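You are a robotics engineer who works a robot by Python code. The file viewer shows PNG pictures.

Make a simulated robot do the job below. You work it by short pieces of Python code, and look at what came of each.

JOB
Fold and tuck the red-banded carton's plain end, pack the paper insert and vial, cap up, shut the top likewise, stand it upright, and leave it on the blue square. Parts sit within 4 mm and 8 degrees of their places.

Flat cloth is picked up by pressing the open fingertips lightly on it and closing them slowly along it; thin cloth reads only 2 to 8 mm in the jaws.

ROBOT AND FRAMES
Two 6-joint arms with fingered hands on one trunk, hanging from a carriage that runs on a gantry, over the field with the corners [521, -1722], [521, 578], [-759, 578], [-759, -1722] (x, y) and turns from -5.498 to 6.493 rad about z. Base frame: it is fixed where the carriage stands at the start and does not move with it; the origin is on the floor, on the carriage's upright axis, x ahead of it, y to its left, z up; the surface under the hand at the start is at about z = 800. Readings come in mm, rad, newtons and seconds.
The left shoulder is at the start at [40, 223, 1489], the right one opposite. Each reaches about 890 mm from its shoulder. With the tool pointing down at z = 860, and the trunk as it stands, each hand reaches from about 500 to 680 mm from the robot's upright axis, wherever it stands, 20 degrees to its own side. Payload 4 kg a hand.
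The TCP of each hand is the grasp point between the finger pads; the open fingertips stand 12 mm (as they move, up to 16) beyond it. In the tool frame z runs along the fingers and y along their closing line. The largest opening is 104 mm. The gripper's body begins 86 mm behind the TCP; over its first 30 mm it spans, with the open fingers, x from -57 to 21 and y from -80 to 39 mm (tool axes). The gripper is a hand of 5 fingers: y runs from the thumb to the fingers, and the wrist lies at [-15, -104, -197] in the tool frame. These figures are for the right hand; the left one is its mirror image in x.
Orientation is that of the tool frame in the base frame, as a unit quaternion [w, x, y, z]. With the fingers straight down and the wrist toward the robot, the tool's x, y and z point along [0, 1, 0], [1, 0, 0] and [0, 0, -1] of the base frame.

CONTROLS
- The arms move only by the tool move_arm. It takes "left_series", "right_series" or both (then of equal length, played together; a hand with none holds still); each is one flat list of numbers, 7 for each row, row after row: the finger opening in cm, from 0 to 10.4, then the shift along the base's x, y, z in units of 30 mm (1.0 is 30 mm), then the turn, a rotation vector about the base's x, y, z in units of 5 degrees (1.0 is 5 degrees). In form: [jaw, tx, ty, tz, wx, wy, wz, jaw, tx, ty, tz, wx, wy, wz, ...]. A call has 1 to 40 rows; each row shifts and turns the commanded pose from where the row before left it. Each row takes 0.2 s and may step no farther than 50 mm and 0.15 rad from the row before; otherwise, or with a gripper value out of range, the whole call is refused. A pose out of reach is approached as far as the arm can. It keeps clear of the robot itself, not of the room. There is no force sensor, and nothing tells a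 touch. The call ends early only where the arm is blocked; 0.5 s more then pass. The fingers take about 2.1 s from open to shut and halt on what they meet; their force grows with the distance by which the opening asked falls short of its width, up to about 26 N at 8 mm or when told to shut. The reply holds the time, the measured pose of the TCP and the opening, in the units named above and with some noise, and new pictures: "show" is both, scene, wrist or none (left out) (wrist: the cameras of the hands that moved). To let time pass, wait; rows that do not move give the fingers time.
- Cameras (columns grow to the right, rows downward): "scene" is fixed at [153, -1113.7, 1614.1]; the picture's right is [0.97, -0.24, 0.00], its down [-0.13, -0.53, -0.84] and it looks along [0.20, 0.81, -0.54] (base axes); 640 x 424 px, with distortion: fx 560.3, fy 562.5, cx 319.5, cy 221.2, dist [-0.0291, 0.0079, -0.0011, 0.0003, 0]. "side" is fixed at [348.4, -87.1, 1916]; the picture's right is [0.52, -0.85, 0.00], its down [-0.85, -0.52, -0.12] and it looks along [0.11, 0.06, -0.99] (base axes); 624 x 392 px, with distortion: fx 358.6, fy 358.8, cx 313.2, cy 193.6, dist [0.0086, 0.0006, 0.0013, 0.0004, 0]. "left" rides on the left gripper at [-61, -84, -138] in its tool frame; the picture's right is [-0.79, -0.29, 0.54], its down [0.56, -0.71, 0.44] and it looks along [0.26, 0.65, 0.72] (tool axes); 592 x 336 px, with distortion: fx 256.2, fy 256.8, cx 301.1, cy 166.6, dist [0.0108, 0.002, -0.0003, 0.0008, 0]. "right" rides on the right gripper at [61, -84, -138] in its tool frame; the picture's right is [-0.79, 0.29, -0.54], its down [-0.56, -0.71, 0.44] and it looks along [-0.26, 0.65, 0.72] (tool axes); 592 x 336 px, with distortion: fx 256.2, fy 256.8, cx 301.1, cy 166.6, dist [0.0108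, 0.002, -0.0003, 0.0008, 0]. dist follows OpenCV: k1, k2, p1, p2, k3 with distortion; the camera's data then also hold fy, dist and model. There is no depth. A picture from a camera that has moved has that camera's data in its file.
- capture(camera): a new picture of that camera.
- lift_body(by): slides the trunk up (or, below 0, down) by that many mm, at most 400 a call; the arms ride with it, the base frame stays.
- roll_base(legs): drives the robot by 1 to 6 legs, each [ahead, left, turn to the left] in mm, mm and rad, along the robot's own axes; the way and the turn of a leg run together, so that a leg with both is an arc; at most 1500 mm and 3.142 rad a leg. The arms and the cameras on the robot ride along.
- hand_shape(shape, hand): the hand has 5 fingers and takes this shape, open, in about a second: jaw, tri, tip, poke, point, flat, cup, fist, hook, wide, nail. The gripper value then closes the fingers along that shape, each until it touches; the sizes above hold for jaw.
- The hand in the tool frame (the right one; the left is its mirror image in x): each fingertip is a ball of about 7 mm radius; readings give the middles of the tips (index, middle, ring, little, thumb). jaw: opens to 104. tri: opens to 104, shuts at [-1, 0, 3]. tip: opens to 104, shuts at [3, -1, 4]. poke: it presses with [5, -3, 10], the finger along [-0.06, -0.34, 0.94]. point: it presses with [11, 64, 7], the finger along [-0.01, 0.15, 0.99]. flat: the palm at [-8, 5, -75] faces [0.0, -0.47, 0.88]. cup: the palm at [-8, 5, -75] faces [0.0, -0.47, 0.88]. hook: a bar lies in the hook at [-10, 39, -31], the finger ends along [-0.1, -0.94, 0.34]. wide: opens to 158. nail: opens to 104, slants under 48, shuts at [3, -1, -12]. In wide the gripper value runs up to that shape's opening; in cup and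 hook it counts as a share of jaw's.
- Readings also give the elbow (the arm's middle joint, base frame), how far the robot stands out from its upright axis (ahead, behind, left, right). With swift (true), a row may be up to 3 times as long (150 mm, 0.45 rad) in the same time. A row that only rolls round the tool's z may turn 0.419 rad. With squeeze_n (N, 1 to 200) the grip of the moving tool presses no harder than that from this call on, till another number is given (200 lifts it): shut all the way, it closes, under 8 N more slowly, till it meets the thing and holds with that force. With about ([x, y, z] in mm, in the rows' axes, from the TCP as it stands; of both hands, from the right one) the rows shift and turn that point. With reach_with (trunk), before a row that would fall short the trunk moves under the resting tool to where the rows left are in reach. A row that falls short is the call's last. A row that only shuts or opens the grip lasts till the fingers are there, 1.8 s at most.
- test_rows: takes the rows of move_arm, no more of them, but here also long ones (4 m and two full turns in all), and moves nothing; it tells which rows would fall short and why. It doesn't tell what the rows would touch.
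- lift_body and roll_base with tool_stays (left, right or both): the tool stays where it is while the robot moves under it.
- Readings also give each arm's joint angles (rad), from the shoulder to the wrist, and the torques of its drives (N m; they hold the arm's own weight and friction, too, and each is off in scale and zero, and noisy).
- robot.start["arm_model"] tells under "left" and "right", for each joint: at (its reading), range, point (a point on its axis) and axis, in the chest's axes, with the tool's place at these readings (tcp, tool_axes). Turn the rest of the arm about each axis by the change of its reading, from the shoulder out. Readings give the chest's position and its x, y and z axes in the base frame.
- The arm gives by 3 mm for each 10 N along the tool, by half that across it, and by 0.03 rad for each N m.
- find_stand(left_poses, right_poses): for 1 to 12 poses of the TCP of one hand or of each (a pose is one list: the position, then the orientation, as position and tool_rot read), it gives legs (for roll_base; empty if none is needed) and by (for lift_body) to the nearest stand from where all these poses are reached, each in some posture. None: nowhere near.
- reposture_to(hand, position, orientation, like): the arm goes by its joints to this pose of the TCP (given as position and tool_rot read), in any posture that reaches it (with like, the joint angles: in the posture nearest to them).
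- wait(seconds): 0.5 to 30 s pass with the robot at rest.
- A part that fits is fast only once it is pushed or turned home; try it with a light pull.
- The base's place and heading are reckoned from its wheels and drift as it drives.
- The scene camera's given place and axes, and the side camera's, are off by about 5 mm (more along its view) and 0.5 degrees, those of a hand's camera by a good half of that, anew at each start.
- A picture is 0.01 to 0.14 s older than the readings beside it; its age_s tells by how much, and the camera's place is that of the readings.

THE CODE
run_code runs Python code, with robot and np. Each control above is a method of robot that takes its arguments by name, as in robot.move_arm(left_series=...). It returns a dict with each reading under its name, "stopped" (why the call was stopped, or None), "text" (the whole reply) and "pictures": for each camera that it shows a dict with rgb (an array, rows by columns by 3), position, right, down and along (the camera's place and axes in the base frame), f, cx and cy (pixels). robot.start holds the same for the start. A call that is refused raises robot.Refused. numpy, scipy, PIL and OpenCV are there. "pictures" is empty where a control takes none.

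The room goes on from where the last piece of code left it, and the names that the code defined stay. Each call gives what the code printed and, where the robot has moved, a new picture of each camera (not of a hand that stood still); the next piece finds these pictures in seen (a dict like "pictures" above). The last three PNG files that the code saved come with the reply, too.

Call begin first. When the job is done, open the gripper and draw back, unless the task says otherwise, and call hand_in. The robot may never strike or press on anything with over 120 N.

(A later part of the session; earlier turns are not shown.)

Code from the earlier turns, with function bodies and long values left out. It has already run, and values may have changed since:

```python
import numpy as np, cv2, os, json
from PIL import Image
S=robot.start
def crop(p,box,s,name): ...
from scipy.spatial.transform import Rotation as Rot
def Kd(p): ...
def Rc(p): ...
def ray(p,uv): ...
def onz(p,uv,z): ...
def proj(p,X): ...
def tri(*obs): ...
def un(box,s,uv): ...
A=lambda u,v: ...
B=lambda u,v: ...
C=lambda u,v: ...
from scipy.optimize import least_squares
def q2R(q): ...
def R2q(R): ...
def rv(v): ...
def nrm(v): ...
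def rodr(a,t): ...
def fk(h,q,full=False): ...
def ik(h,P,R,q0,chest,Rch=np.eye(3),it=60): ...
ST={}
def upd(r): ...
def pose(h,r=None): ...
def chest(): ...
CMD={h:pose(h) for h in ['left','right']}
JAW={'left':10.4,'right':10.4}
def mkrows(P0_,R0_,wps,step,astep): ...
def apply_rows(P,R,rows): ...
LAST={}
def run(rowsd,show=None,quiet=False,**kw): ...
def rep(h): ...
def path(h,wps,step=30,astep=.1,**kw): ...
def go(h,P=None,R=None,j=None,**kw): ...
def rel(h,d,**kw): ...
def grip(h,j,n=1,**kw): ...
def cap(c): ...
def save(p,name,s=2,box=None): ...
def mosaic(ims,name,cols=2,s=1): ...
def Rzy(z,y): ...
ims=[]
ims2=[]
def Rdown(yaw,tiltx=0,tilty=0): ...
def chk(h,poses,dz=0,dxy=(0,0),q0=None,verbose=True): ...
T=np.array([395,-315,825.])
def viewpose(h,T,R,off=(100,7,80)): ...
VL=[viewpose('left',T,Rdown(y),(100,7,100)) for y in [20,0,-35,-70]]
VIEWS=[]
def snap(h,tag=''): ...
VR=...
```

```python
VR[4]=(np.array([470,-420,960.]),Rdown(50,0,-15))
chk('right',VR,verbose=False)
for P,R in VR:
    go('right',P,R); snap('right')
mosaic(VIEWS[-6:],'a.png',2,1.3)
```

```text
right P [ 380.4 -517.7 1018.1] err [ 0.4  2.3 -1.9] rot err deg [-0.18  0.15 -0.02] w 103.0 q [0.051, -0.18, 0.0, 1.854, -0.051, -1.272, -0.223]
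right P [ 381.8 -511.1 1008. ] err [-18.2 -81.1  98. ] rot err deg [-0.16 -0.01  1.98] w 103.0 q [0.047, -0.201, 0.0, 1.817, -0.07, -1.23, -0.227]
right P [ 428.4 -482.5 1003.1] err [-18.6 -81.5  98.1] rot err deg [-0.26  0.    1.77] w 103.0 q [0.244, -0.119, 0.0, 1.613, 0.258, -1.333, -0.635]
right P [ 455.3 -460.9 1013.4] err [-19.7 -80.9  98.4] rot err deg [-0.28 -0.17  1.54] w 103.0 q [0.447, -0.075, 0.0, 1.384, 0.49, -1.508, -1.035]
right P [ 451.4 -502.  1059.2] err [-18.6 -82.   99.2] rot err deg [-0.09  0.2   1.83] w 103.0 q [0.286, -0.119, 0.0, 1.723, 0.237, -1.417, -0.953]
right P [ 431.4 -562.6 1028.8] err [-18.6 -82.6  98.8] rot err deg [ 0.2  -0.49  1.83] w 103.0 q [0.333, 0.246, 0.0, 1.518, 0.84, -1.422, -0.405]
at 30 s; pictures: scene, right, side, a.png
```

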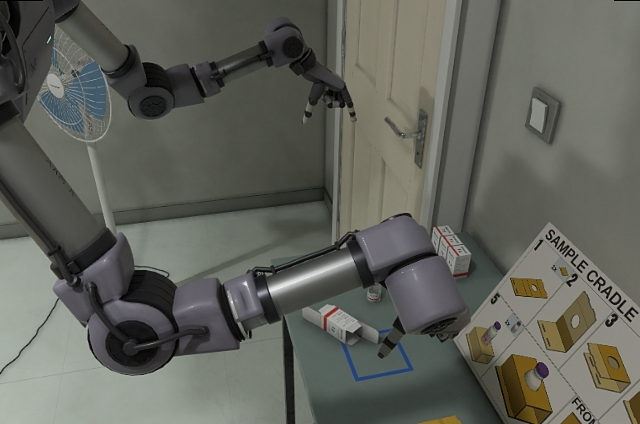

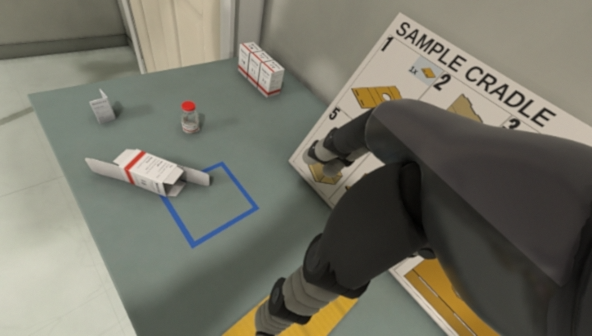

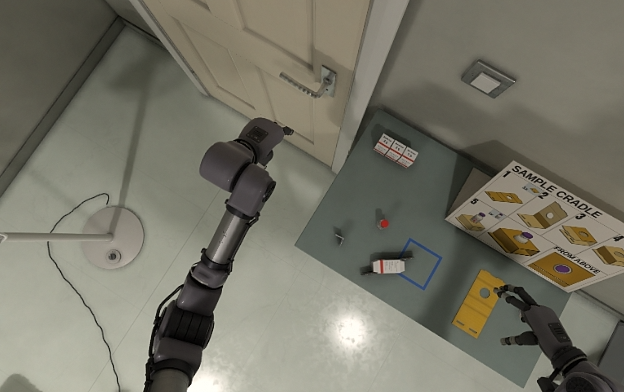

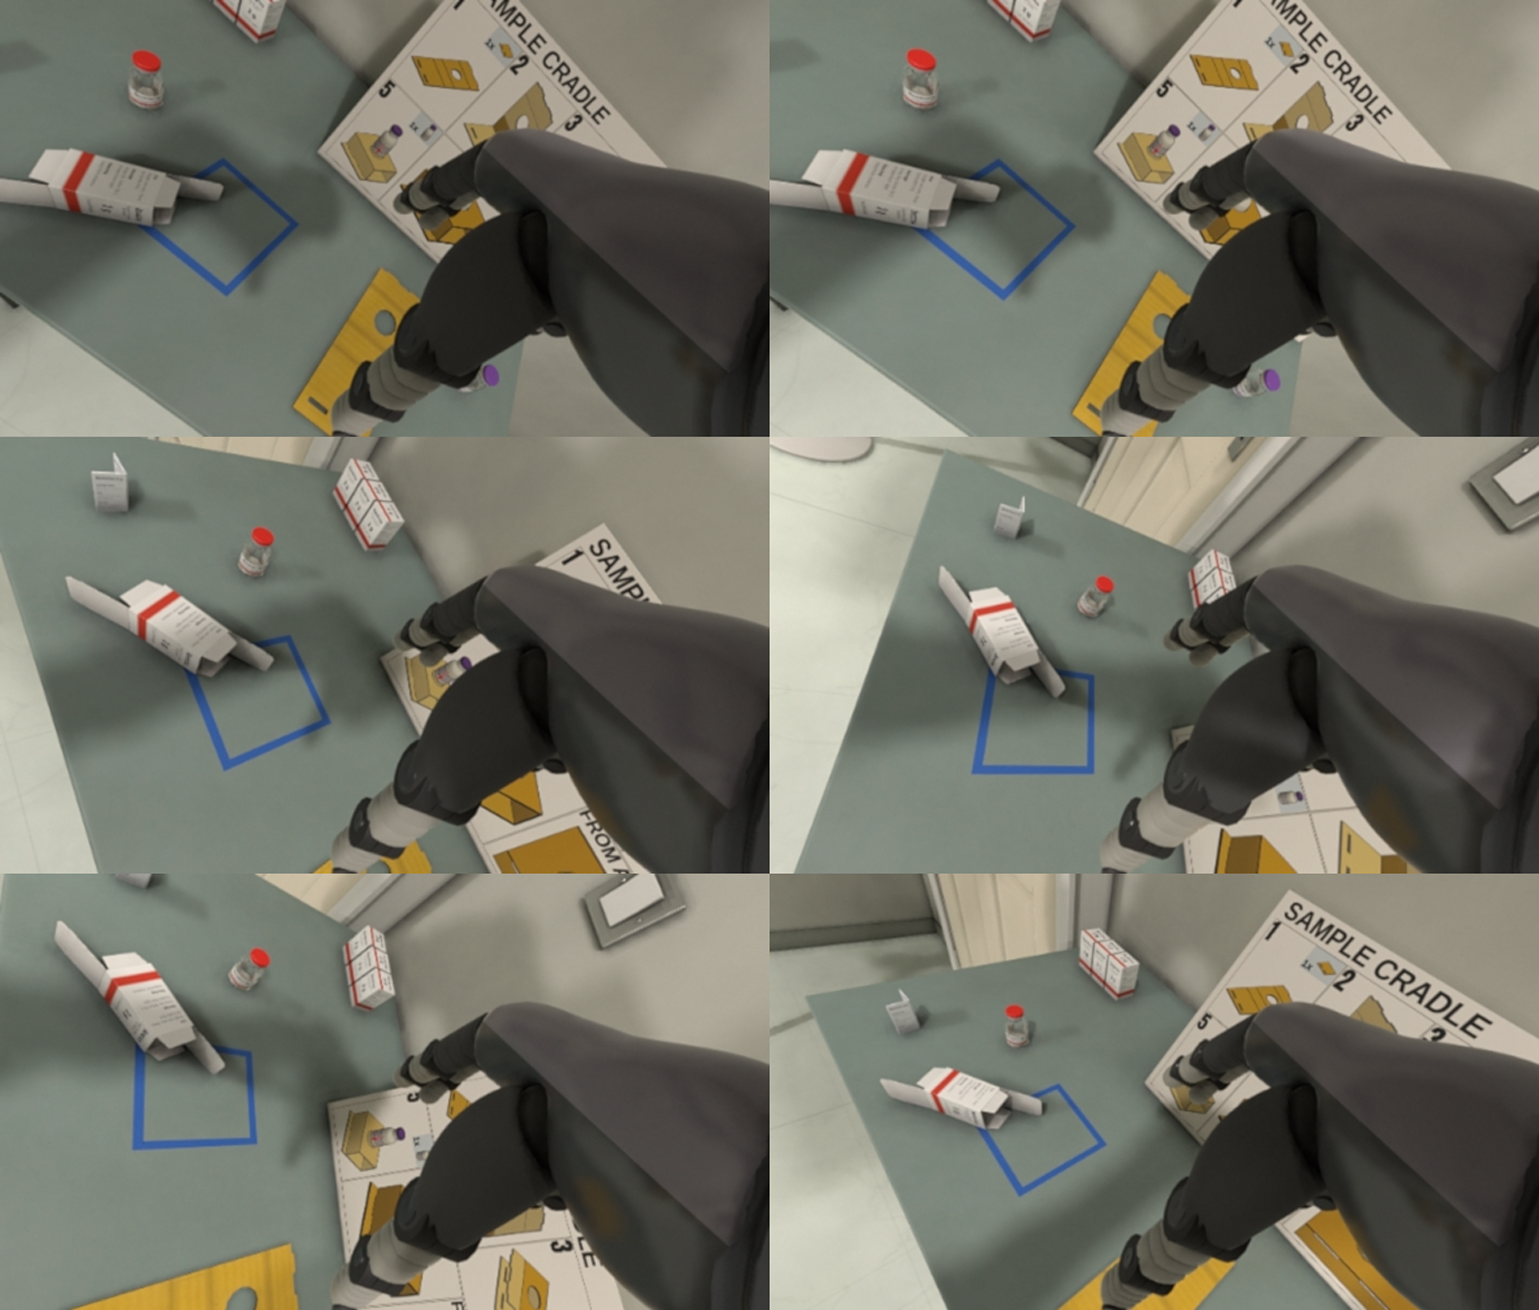

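```python
print(LAST['r']['text'])
CMD['right']=pose('right')
def test(h,wps,step=30,astep=.1):
    wps=[(w[0],w[1],JAW[h]) for w in wps]
    rows=mkrows(*CMD[h],wps,step,astep)
    if len(rows)>40: rows=mkrows(*CMD[h],wps,150,.5)
    r=robot.test_rows(**{h+'_series':[float(x) for row in rows for x in row]})
    print(len(rows),r['text']); return r
for v in VR[1:4]: r=test('right',[v])
print(r.keys())
```

```text
clock: 30.4
left_position: [481.2, 107.4, 1082.4]
left_tool_rot: [-0.001, 0.706, 0.708, 0.0]
left_gripper_width: 99.0
left_shape: tip
left_fingertips: [[-10.4, 56.9, 2.7], [9.5, -4.8, -46.9], [25.9, -6.9, -55.3], [42.1, -9.6, -62.0], [0.0, -59.7, 1.7]]
left_joint angles: [0.389, 0.4, 0.0, 1.503, 0.408, -1.251, -0.028]
left_joint torques: [15.71, 8.15, 0.14, 6.88, -0.79, 0.69, -0.03]
left_elbow: [79.8, 38.9, 1207.0]
right_position: [431.4, -562.6, 1028.8]
right_tool_rot: [-0.149, 0.478, 0.861, 0.088]
right_gripper_width: 103.0
right_shape: tri
right_fingertips: [[10.7, 57.1, 3.0], [-9.7, 58.9, 4.8], [-26.0, -8.2, -56.0], [-42.0, -10.5, -61.9], [0.9, -60.8, 1.9]]
right_joint angles: [0.333, 0.246, 0.0, 1.518, 0.84, -1.422, -0.405]
right_joint torques: [14.63, 4.11, 0.12, 6.91, -0.15, 0.5, 0.05]
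right_elbow: [72.2, -628.3, 1186.1]
right joints allow a turn about the tool's z of: [2.967, -1.047]
trunk travel left (down, up): [-662.0, 138.0]
robot x, y, heading: [-111.7, -317.8, 0.007]
stands out: [658.0, 94.0, 487.0, 420.0]
chest position: [-109.4, -320.4, 1489.4]
chest axes: [[1.0, 0.0041, -0.0001], [-0.0041, 1.0, 0.0], [0.0001, 0.0, 1.0]]
7 right hand would fall short: row 6, 7 (row 6: the arm would meet the robot's body; short by 24.0 mm and 0.07 rad; no clear posture reaches the last pose from here; it does with the tool turned by [0.157, 0.209, 0.0] rad about the base axes; with reach_with the robot looks for a place from which the rows are in reach)
right fingertips at the last pose, as now bent (base frame): [[455.0, -410.0, 907.0], [460.0, -430.0, 906.0], [396.0, -456.0, 965.0], [396.0, -472.0, 971.0], [341.0, -437.0, 907.0]]
7 right hand would fall short: row 7 (row 7: the arm would meet the robot's body; short by 29.0 mm and 0.052 rad; another posture of the arm reaches the last pose; with reach_with the robot looks for a place from which the rows are in reach)
right fingertips at the last pose, as now bent (base frame): [[488.0, -358.0, 902.0], [501.0, -374.0, 901.0], [455.0, -425.0, 961.0], [463.0, -440.0, 966.0], [398.0, -434.0, 902.0]]
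8 every row is in reach
right fingertips at the last pose, as now bent (base frame): [[493.0, -323.0, 912.0], [512.0, -331.0, 911.0], [495.0, -398.0, 971.0], [508.0, -407.0, 977.0], [447.0, -431.0, 913.0]]
dict_keys(['stopped', 'text', 'every row is in reach', 'right fingertips at the last pose, as now bent (base frame)', 'pictures'])
at 30 s; pictures: scene, side
```

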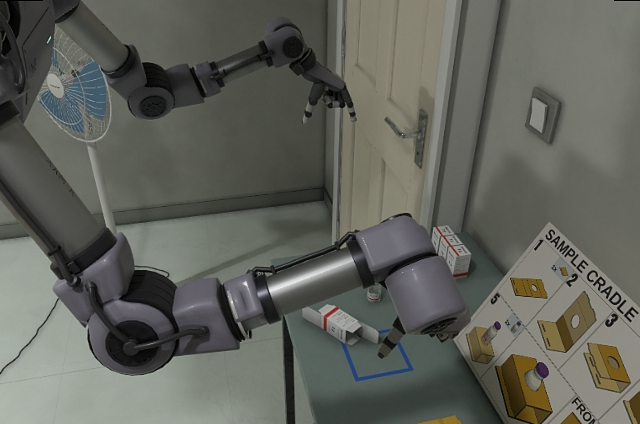

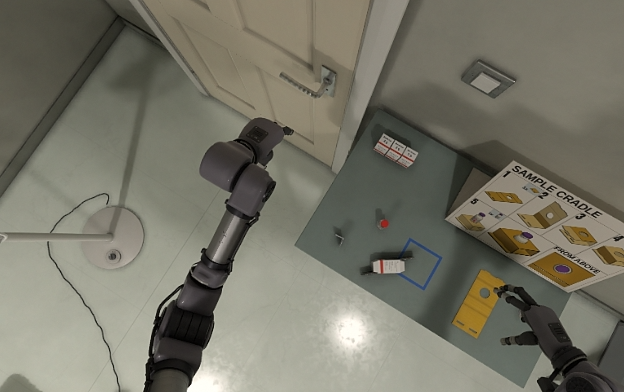

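```python
import copy
AM=copy.deepcopy(S['arm_model'])
for h in AM: AM[h]['range'][1][0]=-0.19
def run(rowsd,show=None,quiet=False,pretest=True,tol=6,**kw):
    n=max(len(v) for v in rowsd.values())
    for h in rowsd:
        while len(rowsd[h])<n: rowsd[h].append([rowsd[h][-1][0],0,0,0,0,0,0])
    for i in range(0,n,40):
        a={h+'_series':[float(x) for row in rowsd[h][i:i+40] for x in row] for h in rowsd}
        if pretest and any(np.abs(np.array(rowsd[h][i:i+40])[:,1:]).max()>0 for h in rowsd):
            t=robot.test_rows(**a)
            if 'every row is in reach' not in t['text']:
                print(t['text']); raise RuntimeError('would fall short')
        if show and i+40>=n: a['show']=show
        r=upd(robot.move_arm(**a,**kw))
        LAST['r']=r
        bad=bool(r['stopped'])
        for h in rowsd:
            CMD[h]=apply_rows(*CMD[h],rowsd[h][i:i+40]); JAW[h]=rowsd[h][i:i+40][-1][0]
            if np.linalg.norm(CMD[h][0]-pose(h)[0])>tol or 'short' in r['text']: bad=True
        if bad:
            print('STOPPED',r['stopped']);print(r['text'])
            for h in rowsd: rep(h); CMD[h]=pose(h)
            raise RuntimeError('stopped')
    if not quiet:
        for h in rowsd: rep(h)
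    return r
L=[];Lc=[]
for k in range(8):
    r=upd(robot.wait(seconds=0.5)); P,R=pose('right'); L.append(np.r_[P,np.degrees(Rot.from_matrix(R@CMD['right'][1].T).as_rotvec()),chest()[0],ST['robot x, y, heading']])
    p=cap('right'); Lc.append(np.r_[p['position'],p['along']*100])
print(np.array(L));print(np.array(Lc))
for p in VIEWS:
    P,R=p['tcp']; print(R.T@(p['position']-P),(Rc(p)@R).ravel())
```

```text
[[ 431.8  -562.6  1029.1     0.      0.      0.   -109.3  -320.5  1489.4  -111.7  -317.9     0.01]
 [ 431.8  -562.5  1029.1     0.1    -0.05   -0.02 -109.3  -320.5  1489.4  -111.7  -317.9     0.01]
 [ 431.8  -562.5  1029.1     0.1    -0.05   -0.02 -109.3  -320.5  1489.4  -111.7  -317.9     0.01]
 [ 431.8  -562.5  1029.1     0.1    -0.05   -0.02 -109.3  -320.5  1489.4  -111.7  -317.9     0.01]
 [ 431.8  -562.6  1029.1     0.1    -0.05   -0.02 -109.3  -320.5  1489.4  -111.7  -317.9     0.01]
 [ 431.8  -562.6  1029.1     0.      0.      0.   -109.3  -320.5  1489.4  -111.7  -317.9     0.01]
 [ 431.8  -562.5  1029.1     0.1    -0.05   -0.02 -109.3  -320.5  1489.4  -111.7  -317.9     0.01]
 [ 431.8  -562.5  1029.1     0.1    -0.05   -0.02 -109.3  -320.5  1489.4  -111.7  -317.9     0.01]]
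[[ 350.8  -599.7  1177.     55.56   34.73  -75.55]
 [ 350.8  -599.6  1177.     55.56   34.74  -75.54]
 [ 350.8  -599.6  1177.     55.56   34.74  -75.54]
 [ 350.8  -599.6  1177.     55.56   34.74  -75.54]
 [ 350.8  -599.6  1177.     55.56   34.74  -75.54]
 [ 350.8  -599.6  1177.     55.56   34.73  -75.55]
 [ 350.8  -599.6  1177.     55.56   34.74  -75.55]
 [ 350.8  -599.6  1177.     55.56   34.74  -75.54]]
[  59.02  -86.84 -136.99] [-0.79  0.29 -0.54 -0.56 -0.71  0.44 -0.26  0.65  0.72]
[  60.71  -85.85 -136.55] [-0.79  0.29 -0.54 -0.56 -0.71  0.43 -0.26  0.65  0.72]
[  61.58  -83.94 -136.4 ] [-0.79  0.29 -0.54 -0.56 -0.71  0.44 -0.26  0.65  0.72]
[  60.14  -85.18 -136.74] [-0.79  0.29 -0.54 -0.56 -0.71  0.44 -0.25  0.65  0.72]
[  62.63  -85.61 -135.79] [-0.79  0.29 -0.55 -0.56 -0.71  0.43 -0.26  0.65  0.72]
[  61.19  -86.95 -136.09] [-0.79  0.29 -0.54 -0.56 -0.71  0.44 -0.26  0.65  0.72]
at 34 s; pictures: scene, side
```

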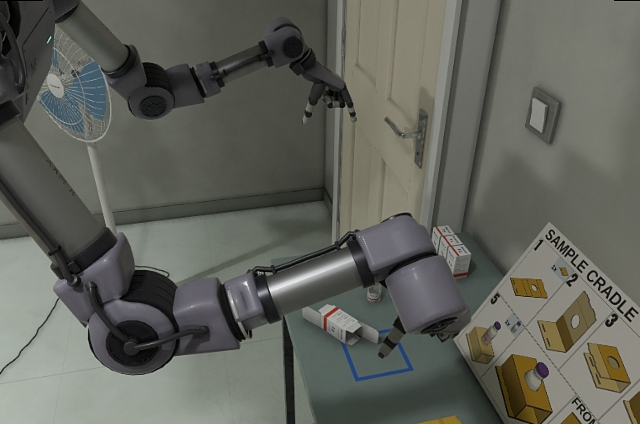

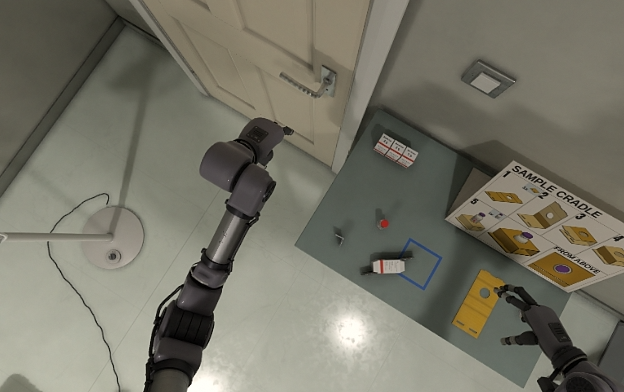

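```python
def snap(h,tag='',w=0.5):
    if w: upd(robot.wait(seconds=w))
    p=cap(h); p['tcp']=pose(h); p['cmd']=CMD[h]; p['h']=h; p['tag']=tag; p['q']=list(ST[h+'_joint angles']); p['chest']=chest(); VIEWS.append(p); return p
VIEWS=[]
rng=np.random.default_rng(1)
SQ=np.array([445,-395,805.])
def hand_pts(h,P,R):
    s=1 if h=='right' else -1
    pts=np.array([[x*s,y,z] for x in (-61,24) for y in (-68,74) for z in (-129,11)]+[[80*s,-100,-138],[80*s,-70,-120]])
    return pts@R.T+P
def genviews(h,n):
    out=[];s=1 if h=='right' else -1
    c,Rch=chest()
    while len(out)<n:
        R=Rdown(s*rng.uniform(5,85),rng.uniform(-25,25),s*rng.uniform(-25,30))
        off=np.array([rng.uniform(90,130),rng.uniform(-20,40),rng.uniform(70,190)])
        P,_=viewpose(h,SQ+[-15,25,0],R,off)
        hp=hand_pts(h,P,R)
        if hp[:,2].min()<895 or hp[:,0].max()>575: continue
        q,e,m=ik(h,P,R,[0.3,0,0,1.4,0.3,-1.2,-0.6],c,Rch)
        if e>1e-3 or m<0.05: continue
        out.append((P,R))
    return out
def order(h,vs):
    res=[];cur=CMD[h]
    vs=list(vs)
    while vs:
        k=np.argmin([np.linalg.norm(v[0]-cur[0])+200*Rot.from_matrix(v[1]@cur[1].T).magnitude() for v in vs]); cur=vs.pop(k);res.append(cur)
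    return res
VR=order('right',genviews('right',12))
for P,R in VR:
    try:
        go('right',P,R); snap('right','cal')
    except RuntimeError as e: print(e)
mosaic(VIEWS,'a.png',3,1)
```

```text
right P [ 447.4 -522.6  951.6] err [ 0.5   1.52 -0.08] rot err deg [ 0.3   0.07 -0.18] w 103.0 q [0.202, 0.115, 0.0, 1.422, 0.752, -0.958, -0.501]
right P [ 446.9 -520.   945.3] err [ 0.61  1.55 -0.64] rot err deg [ 0.24  0.01 -0.3 ] w 103.0 q [0.194, 0.166, 0.0, 1.379, 1.018, -0.913, -0.869]
right P [ 436.6 -489.   931.1] err [0.64 2.7  0.66] rot err deg [ 0.21  0.01 -0.13] w 103.0 q [0.108, -0.089, 0.0, 1.47, 0.333, -0.792, -0.51]
right P [ 440.9 -487.1  924.6] err [ 1.45  2.07 -0.28] rot err deg [-0.02 -0.11 -0.07] w 103.0 q [0.187, -0.122, 0.0, 1.388, 0.164, -0.908, -0.328]
right P [ 470.2 -463.6  917.6] err [ 0.88  4.18 -0.05] rot err deg [ 0.19 -0.1   0.06] w 103.0 q [0.309, -0.108, 0.0, 1.216, 0.328, -0.89, -0.55]
right P [ 466.2 -485.4  980.7] err [ 0.91  2.37 -0.58] rot err deg [ 0.26  0.13 -0.36] w 103.0 q [0.241, -0.093, 0.0, 1.487, 0.278, -1.035, -0.403]
right P [ 418.7 -518.8  959.4] err [0.56 3.12 0.9 ] rot err deg [ 0.31 -0.03 -0.05] w 103.0 q [0.002, -0.007, 0.0, 1.639, 0.393, -0.768, -0.243]
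right P [ 426.2 -531.4  945. ] err [1.71 1.58 0.58] rot err deg [-0.05  0.17 -0.52] w 103.0 q [0.162, 0.01, 0.0, 1.494, 0.311, -1.044, -0.065]
right P [ 452.4 -522.7  949.9] err [0.55 3.26 0.69] rot err deg [-0.04  0.07 -0.05] w 103.0 q [0.353, 0.066, 0.0, 1.279, 0.534, -1.18, -0.248]
right P [ 488.5 -471.1  942.9] err [1.75 2.26 0.84] rot err deg [ 0.18  0.11 -0.01] w 103.0 q [0.408, 0.089, 0.0, 1.098, 1.094, -1.065, -1.569]
right P [ 453.5 -457.5  981.8] err [0.75 1.21 0.17] rot err deg [-0.04  0.14 -0.16] w 103.0 q [0.236, 0.005, 0.0, 1.499, 0.798, -1.15, -1.302]
right P [ 487.4 -408.   979.4] err [0.09 2.21 1.6 ] rot err deg [ 0.02 -0.08 -0.07] w 103.0 q [0.559, -0.058, 0.0, 1.045, 0.806, -1.344, -1.576]
at 55 s; pictures: scene, right, side, a.png
```

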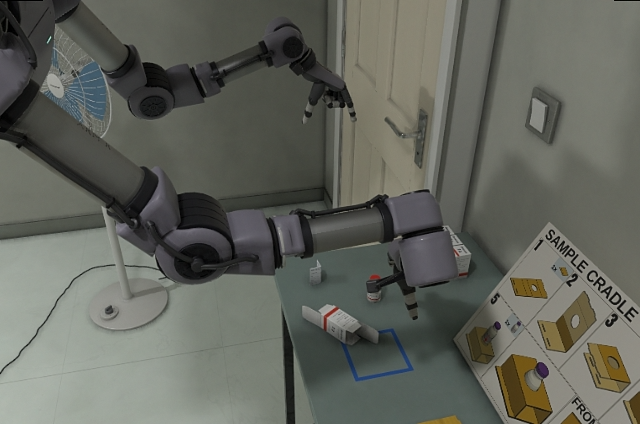

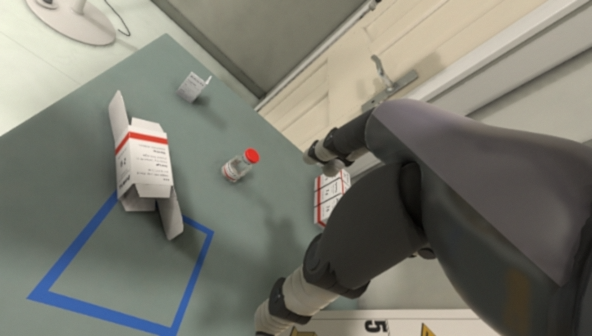

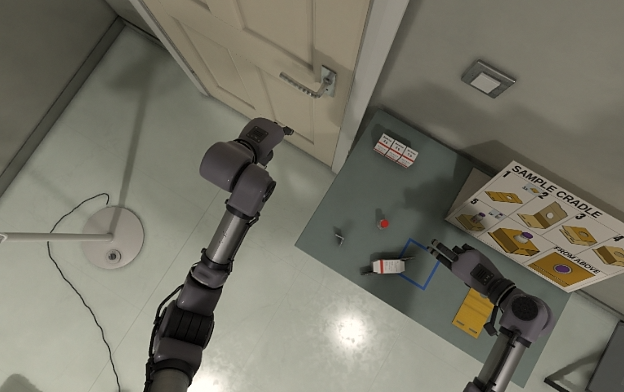

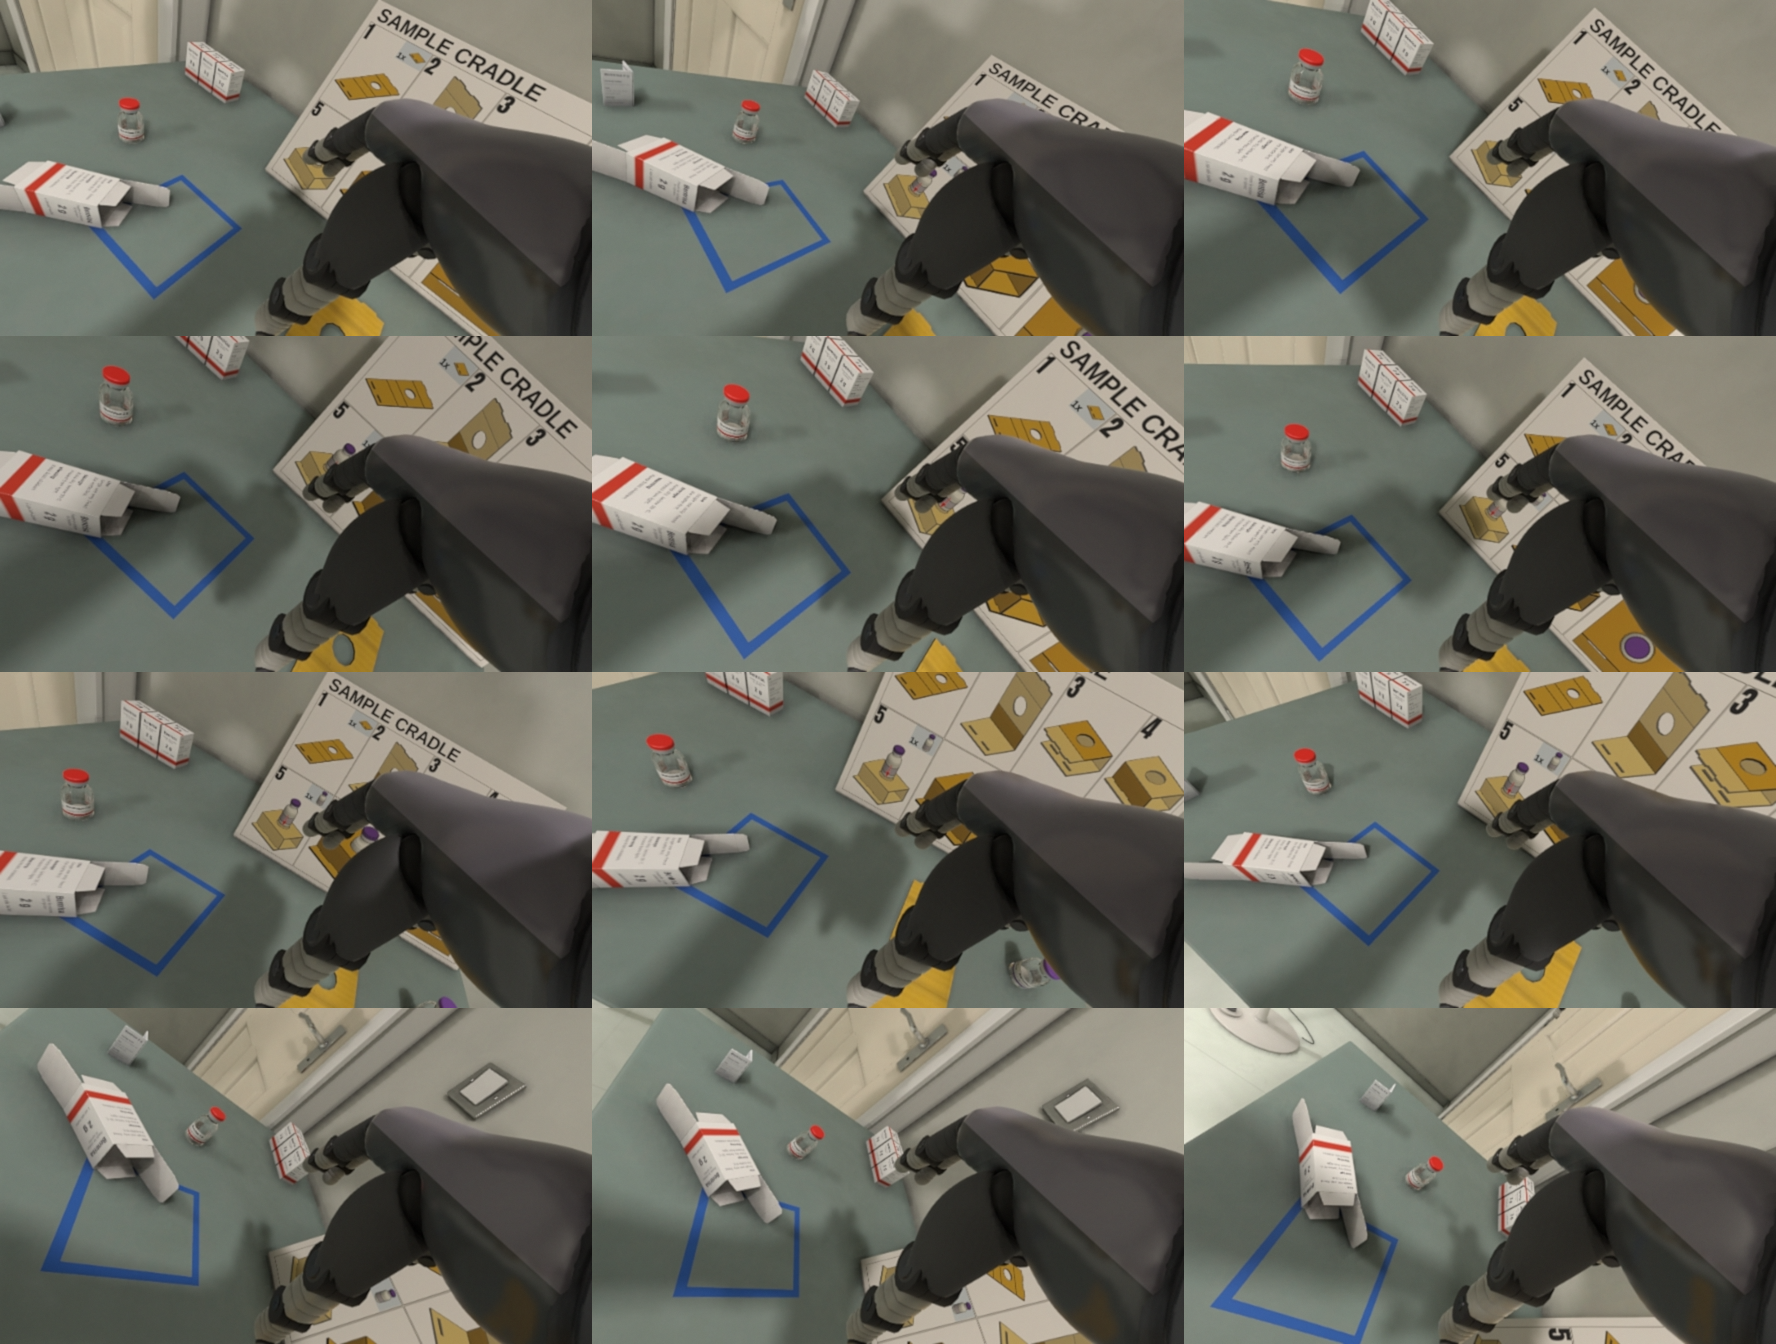

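```python
go('right',np.array([360,-640,1050.]),Rdown(20))
go('left',np.array([440,-130,1030.]),Rdown(-30))
def genviews(h,n):
    out=[];s=1 if h=='right' else -1
    c,Rch=chest()
    for it in range(5000):
        if len(out)>=n:break
        R=Rdown(s*rng.uniform(15,100),rng.uniform(-25,25),s*rng.uniform(-25,35))
        off=np.array([rng.uniform(70,130),rng.uniform(-10,70),rng.uniform(70,190)])
        P,_=viewpose(h,SQ+[-15,45,0],R,off)
        hp=hand_pts(h,P,R)
        if hp[:,2].min()<900 or hp[:,0].max()>585: continue
        q,e,m=ik(h,P,R,[0.3,0,0,1.4,0.3,-1.2,-0.6],c,Rch)
        if e>1e-3 or m<0.03: continue
        out.append((P,R))
    return out
VL=order('left',genviews('left',12))
n0=len(VIEWS)
for P,R in VL:
    try:
        go('left',P,R); snap('left','cal')
    except RuntimeError as e: print(e)
mosaic(VIEWS[n0:],'a.png',3,1)
```

```text
right P [ 360.4 -637.6 1049. ] err [ 0.4  2.4 -1. ] rot err deg [ 0.25 -0.04 -0.21] w 103.0 q [-0.007, 0.349, 0.0, 1.984, 0.501, -1.316, -0.183]
left P [ 441.  -130.4 1031.7] err [ 1.  -0.4  1.7] rot err deg [ 0.16 -0.04  0.  ] w 99.0 q [0.271, -0.086, 0.0, 1.656, 0.23, -1.363, -0.513]
left P [ 453.5 -200.2  925.8] err [ 0.09  1.38 -0.26] rot err deg [-0.11  0.07  0.01] w 99.0 q [0.3, -0.148, 0.0, 1.262, 0.351, -0.998, -0.67]
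left P [ 420.7 -214.1  935.9] err [-0.89  0.34  0.89] rot err deg [-0.03 -0.13  0.02] w 99.0 q [0.176, -0.045, 0.0, 1.415, 0.834, -1.044, -1.199]
left P [ 455.8 -237.8  960.6] err [-0.26  1.12  0.4 ] rot err deg [-0.08  0.02  0.02] w 99.0 q [0.337, -0.056, 0.0, 1.271, 0.88, -1.133, -1.157]
left P [ 474.1 -259.5  940.8] err [-0.02  1.04 -0.09] rot err deg [-0.31 -0.03  0.15] w 99.0 q [0.447, -0.141, 0.0, 1.079, 0.679, -1.087, -1.143]
left P [ 468.  -230.6  946.3] err [-0.85  0.5   0.83] rot err deg [-0.01 -0.27  0.15] w 99.0 q [0.3, -0.152, 0.0, 1.302, 0.572, -1.011, -1.232]
left P [ 466.8 -213.8  962.9] err [-0.11  2.65  0.23] rot err deg [ 0.1  -0.13 -0.21] w 99.0 q [0.318, -0.059, 0.0, 1.328, 0.796, -1.134, -1.456]
left P [ 476.3 -229.4  961.8] err [0.22 0.18 0.47] rot err deg [ 0.01 -0.21  0.13] w 99.0 q [0.469, 0.009, 0.0, 1.056, 1.086, -1.223, -1.669]
left P [ 454.2 -242.8  947.7] err [0.13 1.1  1.34] rot err deg [-0.07 -0.13 -0.18] w 99.0 q [0.311, -0.031, 0.0, 1.229, 1.063, -1.121, -1.78]
left P [ 448.9 -251.1  967.3] err [-0.39  1.22 -0.37] rot err deg [-0.12  0.14  0.06] w 99.0 q [0.312, -0.131, 0.0, 1.356, 0.737, -1.243, -1.583]
left P [ 479.8 -245.6 1000.3] err [-0.17  0.33  0.67] rot err deg [-0.24  0.23  0.31] w 99.0 q [0.45, -0.066, 0.0, 1.243, 0.88, -1.33, -1.627]
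left P [ 450.7 -203.5  954.1] err [-2.08  1.23  2.43] rot err deg [-0.33  0.01  0.01] w 99.0 q [0.372, 0.01, 0.0, 1.218, 0.934, -1.216, -1.33]
left P [ 440.9 -213.6  957.9] err [-0.36 -0.19  0.03] rot err deg [-0.03 -0.23  0.05] w 99.0 q [0.138, -0.08, 0.0, 1.508, 0.794, -0.962, -1.431]
at 79 s; pictures: scene, right, left, side, a.png
```

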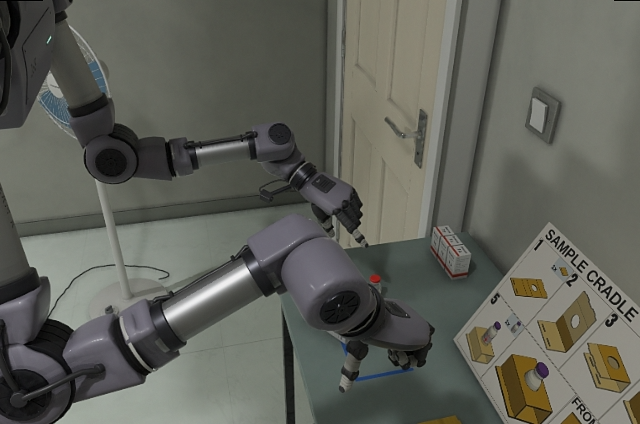

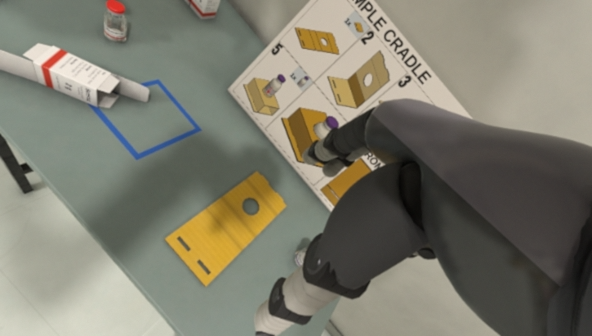

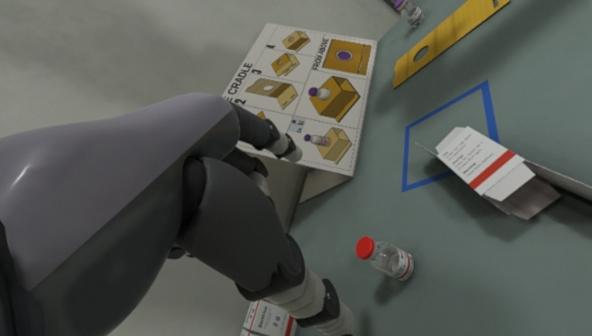

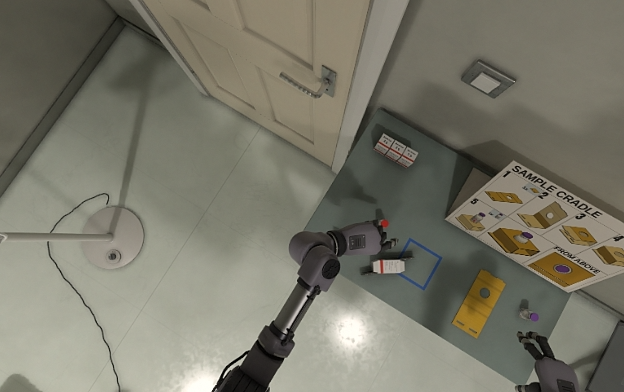

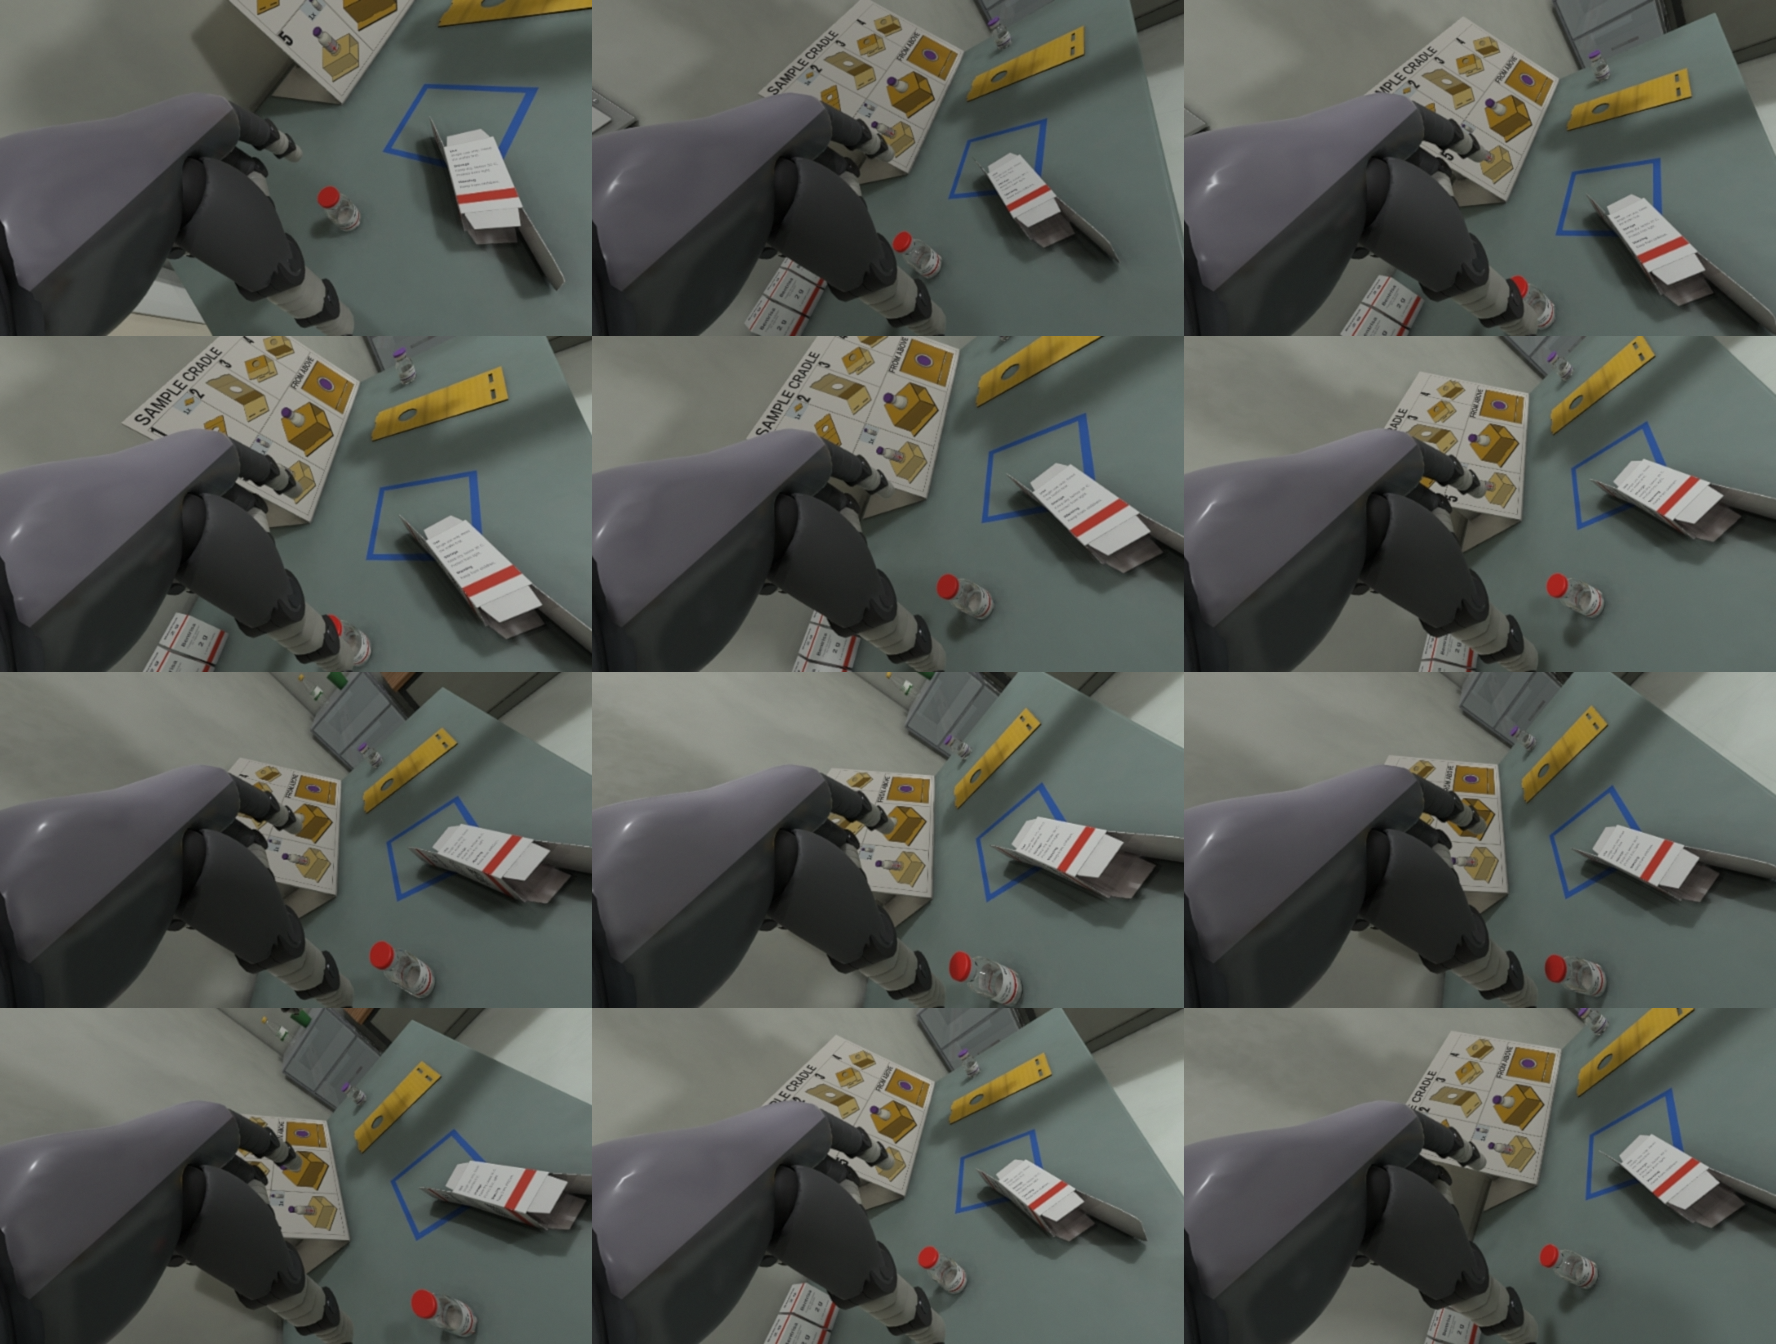

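```python
from scipy import ndimage as ndi
import pickle
def bil(im,uv):
    return ndi.map_coordinates(im,[uv[:,1],uv[:,0]],order=1,mode='nearest')
def blue_edges(p):
    im=p['rgb'].astype(float)
    lin=(im/255)**2.2
    b=(im[...,2]-im[...,1])/(im.sum(2)/3+5)
    b=ndi.gaussian_filter(b,0.5)
    m=b>0.25
    lab,n=ndi.label(m)
    if n==0:return np.zeros((0,2))
    keep=np.zeros_like(m)
    for k in range(1,n+1):
        if (lab==k).sum()>60 and np.median(im[lab==k][:,0]/im[lab==k][:,1])<0.85: keep|=lab==k
    hi=np.percentile(b[keep],85); lo=-0.05
    lev=(hi+lo)/2
    cs,_=cv2.findContours(((b>lev)&ndi.binary_dilation(keep,iterations=2)).astype(np.uint8),cv2.RETR_LIST,cv2.CHAIN_APPROX_NONE)
    pts=np.vstack([c[:,0] for c in cs]).astype(float)
    gy,gx=np.gradient(ndi.gaussian_filter(b,0.7))
    for it in range(4):
        g=np.c_[bil(gx,pts),bil(gy,pts)];gn=np.linalg.norm(g,axis=1)+1e-6
        pts+=np.clip((lev-bil(b,pts))/gn,-.7,.7)[:,None]*g/gn[:,None]
    o=pts-3.5*g/gn[:,None]
    r_,g_=bil(im[...,0],o),bil(im[...,1],o)
    ok=(g_>r_*1.06)&(pts[:,0]>3)&(pts[:,0]<im.shape[1]-4)&(pts[:,1]>3)&(pts[:,1]<im.shape[0]-4)
    return pts[ok][::3]
def undist(p,uv):
    K,d=Kd(p); return cv2.undistortPoints(np.array(uv,float).reshape(-1,1,2),K,d)[:,0]
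def redcap(p):
    im=p['rgb'].astype(float)
    m=(im[...,0]>1.9*im[...,1])&(im[...,0]>70)
    lab,n=ndi.label(m); u=proj(p,[491,-242,862])[0];best=None
    for k in range(1,n+1):
        yy,xx=np.nonzero(lab==k)
        if len(yy)>60 and np.hypot(xx.mean()-u[0],yy.mean()-u[1])<16: best=np.array([xx.mean(),yy.mean()])
    return best
for p in VIEWS:
    p['be']=undist(p,blue_edges(p)); c=redcap(p); p['rc']=None if c is None else undist(p,[c])[0]
print([len(p['be']) for p in VIEWS],[p['rc'] is not None for p in VIEWS])
def ortho(M):
    U,_,Vt=np.linalg.svd(M);return U@Vt
NOM={}
for h in ['left','right']:
    vs=[p for p in VIEWS if p['h']==h]
    NOM[h]=(np.mean([p['tcp'][1].T@(p['position']-p['tcp'][0]) for p in vs],0),ortho(np.mean([p['tcp'][1].T@Rc(p).T for p in vs],0)))
    print(h,NOM[h][0],np.std([p['tcp'][1].T@(p['position']-p['tcp'][0]) for p in vs],0))
def toolpose(p,src):
    h=p['h']
    if src=='tcp':return p['tcp']
    if src=='cmd':return p['cmd']
    if src=='cam':
        R=ortho(Rc(p).T)@NOM[h][1].T; return p['position']-R@NOM[h][0],R
    if src=='fk':
        P,R=fk(h,p['q']);c,Rch=p['chest'];return Rch@P+c,Rch@R
def sqres(C,Rw,n,sq):
    d=np.c_[n,np.ones(len(n))]@Rw.T
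    t=(sq[2]-C[2])/d[:,2];X=C[:2]+d[:,:2]*t[:,None]-sq[:2]
    c,s=np.cos(sq[3]),np.sin(sq[3]);X=X@np.array([[c,-s],[s,c]])
    a=np.abs(X).max(1)
    r=np.where(a>(sq[4]+sq[5])/2,a-sq[4],a-sq[5])
    return r*256/t*0.8
def calres(x,src,vs):
    out=[]
    for p in vs:
        i=0 if p['h']=='left' else 6
        P,R=toolpose(p,src)
        C=P+R@(NOM[p['h']][0]+x[i:i+3]);Rw=R@NOM[p['h']][1]@rv(x[i+3:i+6]/100)
        j=12
        sq=x[j:j+6].copy(); cp=x[18:21].copy()
        if p['h']=='left': C=C+x[21:24]
        out.append(sqres(C,Rw,p['be'],sq)*np.sqrt(8/len(p['be'])))
        if p['rc'] is not None:
            c=Rw.T@(cp-C);out.append((c[:2]/c[2]-p['rc'])*256*.7)
    out.append(x[0:3]/6);out.append(x[6:9]/6);out.append(x[21:24]/3)
    return np.concatenate(out)
x0=np.r_[np.zeros(12),445,-395,802,0,56,48,491,-242,860,0,0,0]
for src in ['tcp','cmd','cam','fk']:
    s=least_squares(calres,x0,args=(src,VIEWS),loss='soft_l1',f_scale=.5)
    print(src,'cost',s.cost);print(s.x)
```

```text
[144, 161, 159, 155, 194, 166, 153, 162, 139, 224, 200, 213, 190, 147, 161, 179, 180, 143, 131, 133, 133, 127, 133, 158] [True, True, True, True, True, True, True, True, True, True, True, True, True, True, True, True, True, True, True, True, True, True, True, True]
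left [ -61.01  -83.35 -137.18] [1.11 0.87 0.66]
right [  60.79  -85.94 -136.92] [0.92 0.62 0.96]
tcp cost 26.709449199135616
[   0.1    -0.12   -2.31   -0.4     0.72   -0.      4.05   -2.64   -2.58    0.66    0.29    0.31  450.41 -391.47  798.92    0.     58.46   50.81  497.96
 -236.55  857.11    0.89    1.02   -0.05]
cmd cost 24.379354407453064
[   1.92    1.07    1.74    0.63    1.06    0.46    6.43    0.33   -3.25   -1.02    0.51    1.24  447.95 -394.7   800.52   -0.01   57.72   50.16  497.17
 -242.23  857.63   -1.48   -1.72    1.47]
cam cost 29.239119607685225
[   0.09    0.52    0.43   -0.29    0.41   -0.44    4.35   -3.01   -3.66    0.57    0.09   -0.3   448.84 -392.68  799.68    0.     58.29   50.66  495.4
 -237.63  857.37   -1.61    0.46    0.47]
fk cost 31.822630464791494
[  -0.79    2.39   -1.08   -0.66    0.88   -0.06    4.52    1.87   -1.61   -0.33   -0.24   -0.1   449.39 -392.79  799.32    0.     57.73   50.17  496.57
 -239.62  856.46    0.26    0.14   -1.51]
at 79 s; pictures: none, as the robot has not moved
```

```python
_tp=toolpose
def toolpose(p,src):
    if isinstance(src,str): return _tp(p,src)
    key='tp'+str(src)
    if key not in p:
        ps=[_tp(p,s) for s in src]
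        p[key]=(np.mean([a[0] for a in ps],0),ortho(np.mean([a[1] for a in ps],0)))
    return p[key]
for src in [('tcp','cam'),('tcp','cam','fk'),('tcp','cam','cmd'),('cmd','fk'),('tcp','cam','cmd','fk')]:
    s=least_squares(calres,x0,args=(src,VIEWS),loss='soft_l1',f_scale=.5)
    print(src,'cost',s.cost);print(s.x)
for h in ['left','right']:
    vs=[p for p in VIEWS if p['h']==h]
    for a,b in [('tcp','cmd'),('cam','cmd'),('fk','cmd'),('tcp','cam'),('fk','cam'),('fk','tcp')]:
        D=np.array([np.r_[_tp(p,a)[0]-_tp(p,b)[0],np.degrees(Rot.from_matrix(_tp(p,a)[1]@_tp(p,b)[1].T).as_rotvec())] for p in vs])
        print(h,a,b,D.mean(0),D.std(0))
```

```text
('tcp', 'cam') cost 17.559884149474367
[   0.03    0.16   -0.81   -0.35    0.53   -0.25    4.03   -2.81   -2.98    0.67    0.15    0.01  449.63 -392.07  799.33    0.     58.35   50.71  496.65
 -237.07  857.2    -0.35    0.66    0.19]
('tcp', 'cam', 'fk') cost 14.965657990081834
[  -0.29    0.85   -0.76   -0.45    0.62   -0.2     4.19   -1.22   -2.48    0.34    0.02   -0.02  449.54 -392.33  799.37    0.     58.12   50.51  496.62
 -237.97  856.92   -0.15    0.39   -0.39]
('tcp', 'cam', 'cmd') cost 15.653613587815208
[   0.6     0.45    0.1    -0.01    0.7    -0.01    4.85   -1.76   -3.02    0.1     0.28    0.43  449.08 -392.93  799.71   -0.     58.13   50.53  496.85
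 -238.78  857.34   -0.68   -0.07    0.61]
('cmd', 'fk') cost 17.45571509855576
[   0.46    1.63    0.57    0.02    0.93    0.18    5.53    1.04   -2.25   -0.66    0.17    0.58  448.7  -393.71  799.89   -0.01   57.71   50.16  496.92
 -240.84  857.     -0.57   -0.7    -0.  ]
('tcp', 'cam', 'cmd', 'fk') cost 13.630609623875447
[   0.21    0.87   -0.06   -0.17    0.72   -0.04    4.82   -0.87   -2.6     0.      0.16    0.29  449.16 -392.9   799.62   -0.     58.02   50.43  496.78
 -238.98  857.06   -0.46   -0.06    0.08]
left tcp cmd [-0.45  0.87  0.38 -0.13 -0.02  0.06] [0.71 0.72 0.66 0.1  0.14 0.14]
left cam cmd [-0.39  0.84  0.41 -0.13 -0.01  0.06] [0.72 0.37 0.73 0.12 0.1  0.14]
left fk cmd [-0.02 -0.06  0.78 -0.12 -0.02  0.1 ] [0.51 0.5  0.77 0.12 0.12 0.13]
left tcp cam [-0.06  0.02 -0.03  0.   -0.01  0.  ] [0.94 1.03 0.58 0.11 0.07 0.08]
left fk cam [ 0.37 -0.9   0.37  0.02 -0.01  0.04] [0.51 0.7  0.64 0.04 0.08 0.05]
left fk tcp [ 0.43 -0.92  0.4   0.01 -0.    0.04] [0.8  0.78 0.74 0.11 0.1  0.07]
right tcp cmd [ 0.92  2.33  0.32  0.12 -0.02 -0.14] [0.36 0.79 0.71 0.13 0.14 0.11]
right cam cmd [ 0.6   2.26  0.25  0.11 -0.02 -0.14] [0.8  0.51 0.88 0.16 0.15 0.12]
right fk cmd [ 0.18  1.3   0.08  0.14  0.04 -0.16] [0.4  0.66 0.63 0.16 0.14 0.13]
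right tcp cam [ 0.31  0.06  0.06  0.02 -0.    0.  ] [0.77 0.71 0.96 0.09 0.09 0.07]
right fk cam [-0.42 -0.96 -0.17  0.03  0.06 -0.02] [0.9  0.77 1.14 0.09 0.09 0.04]
right fk tcp [-0.73 -1.03 -0.24  0.01  0.06 -0.02] [0.47 0.59 0.57 0.08 0.1  0.06]
at 79 s; pictures: none, as the robot has not moved
```

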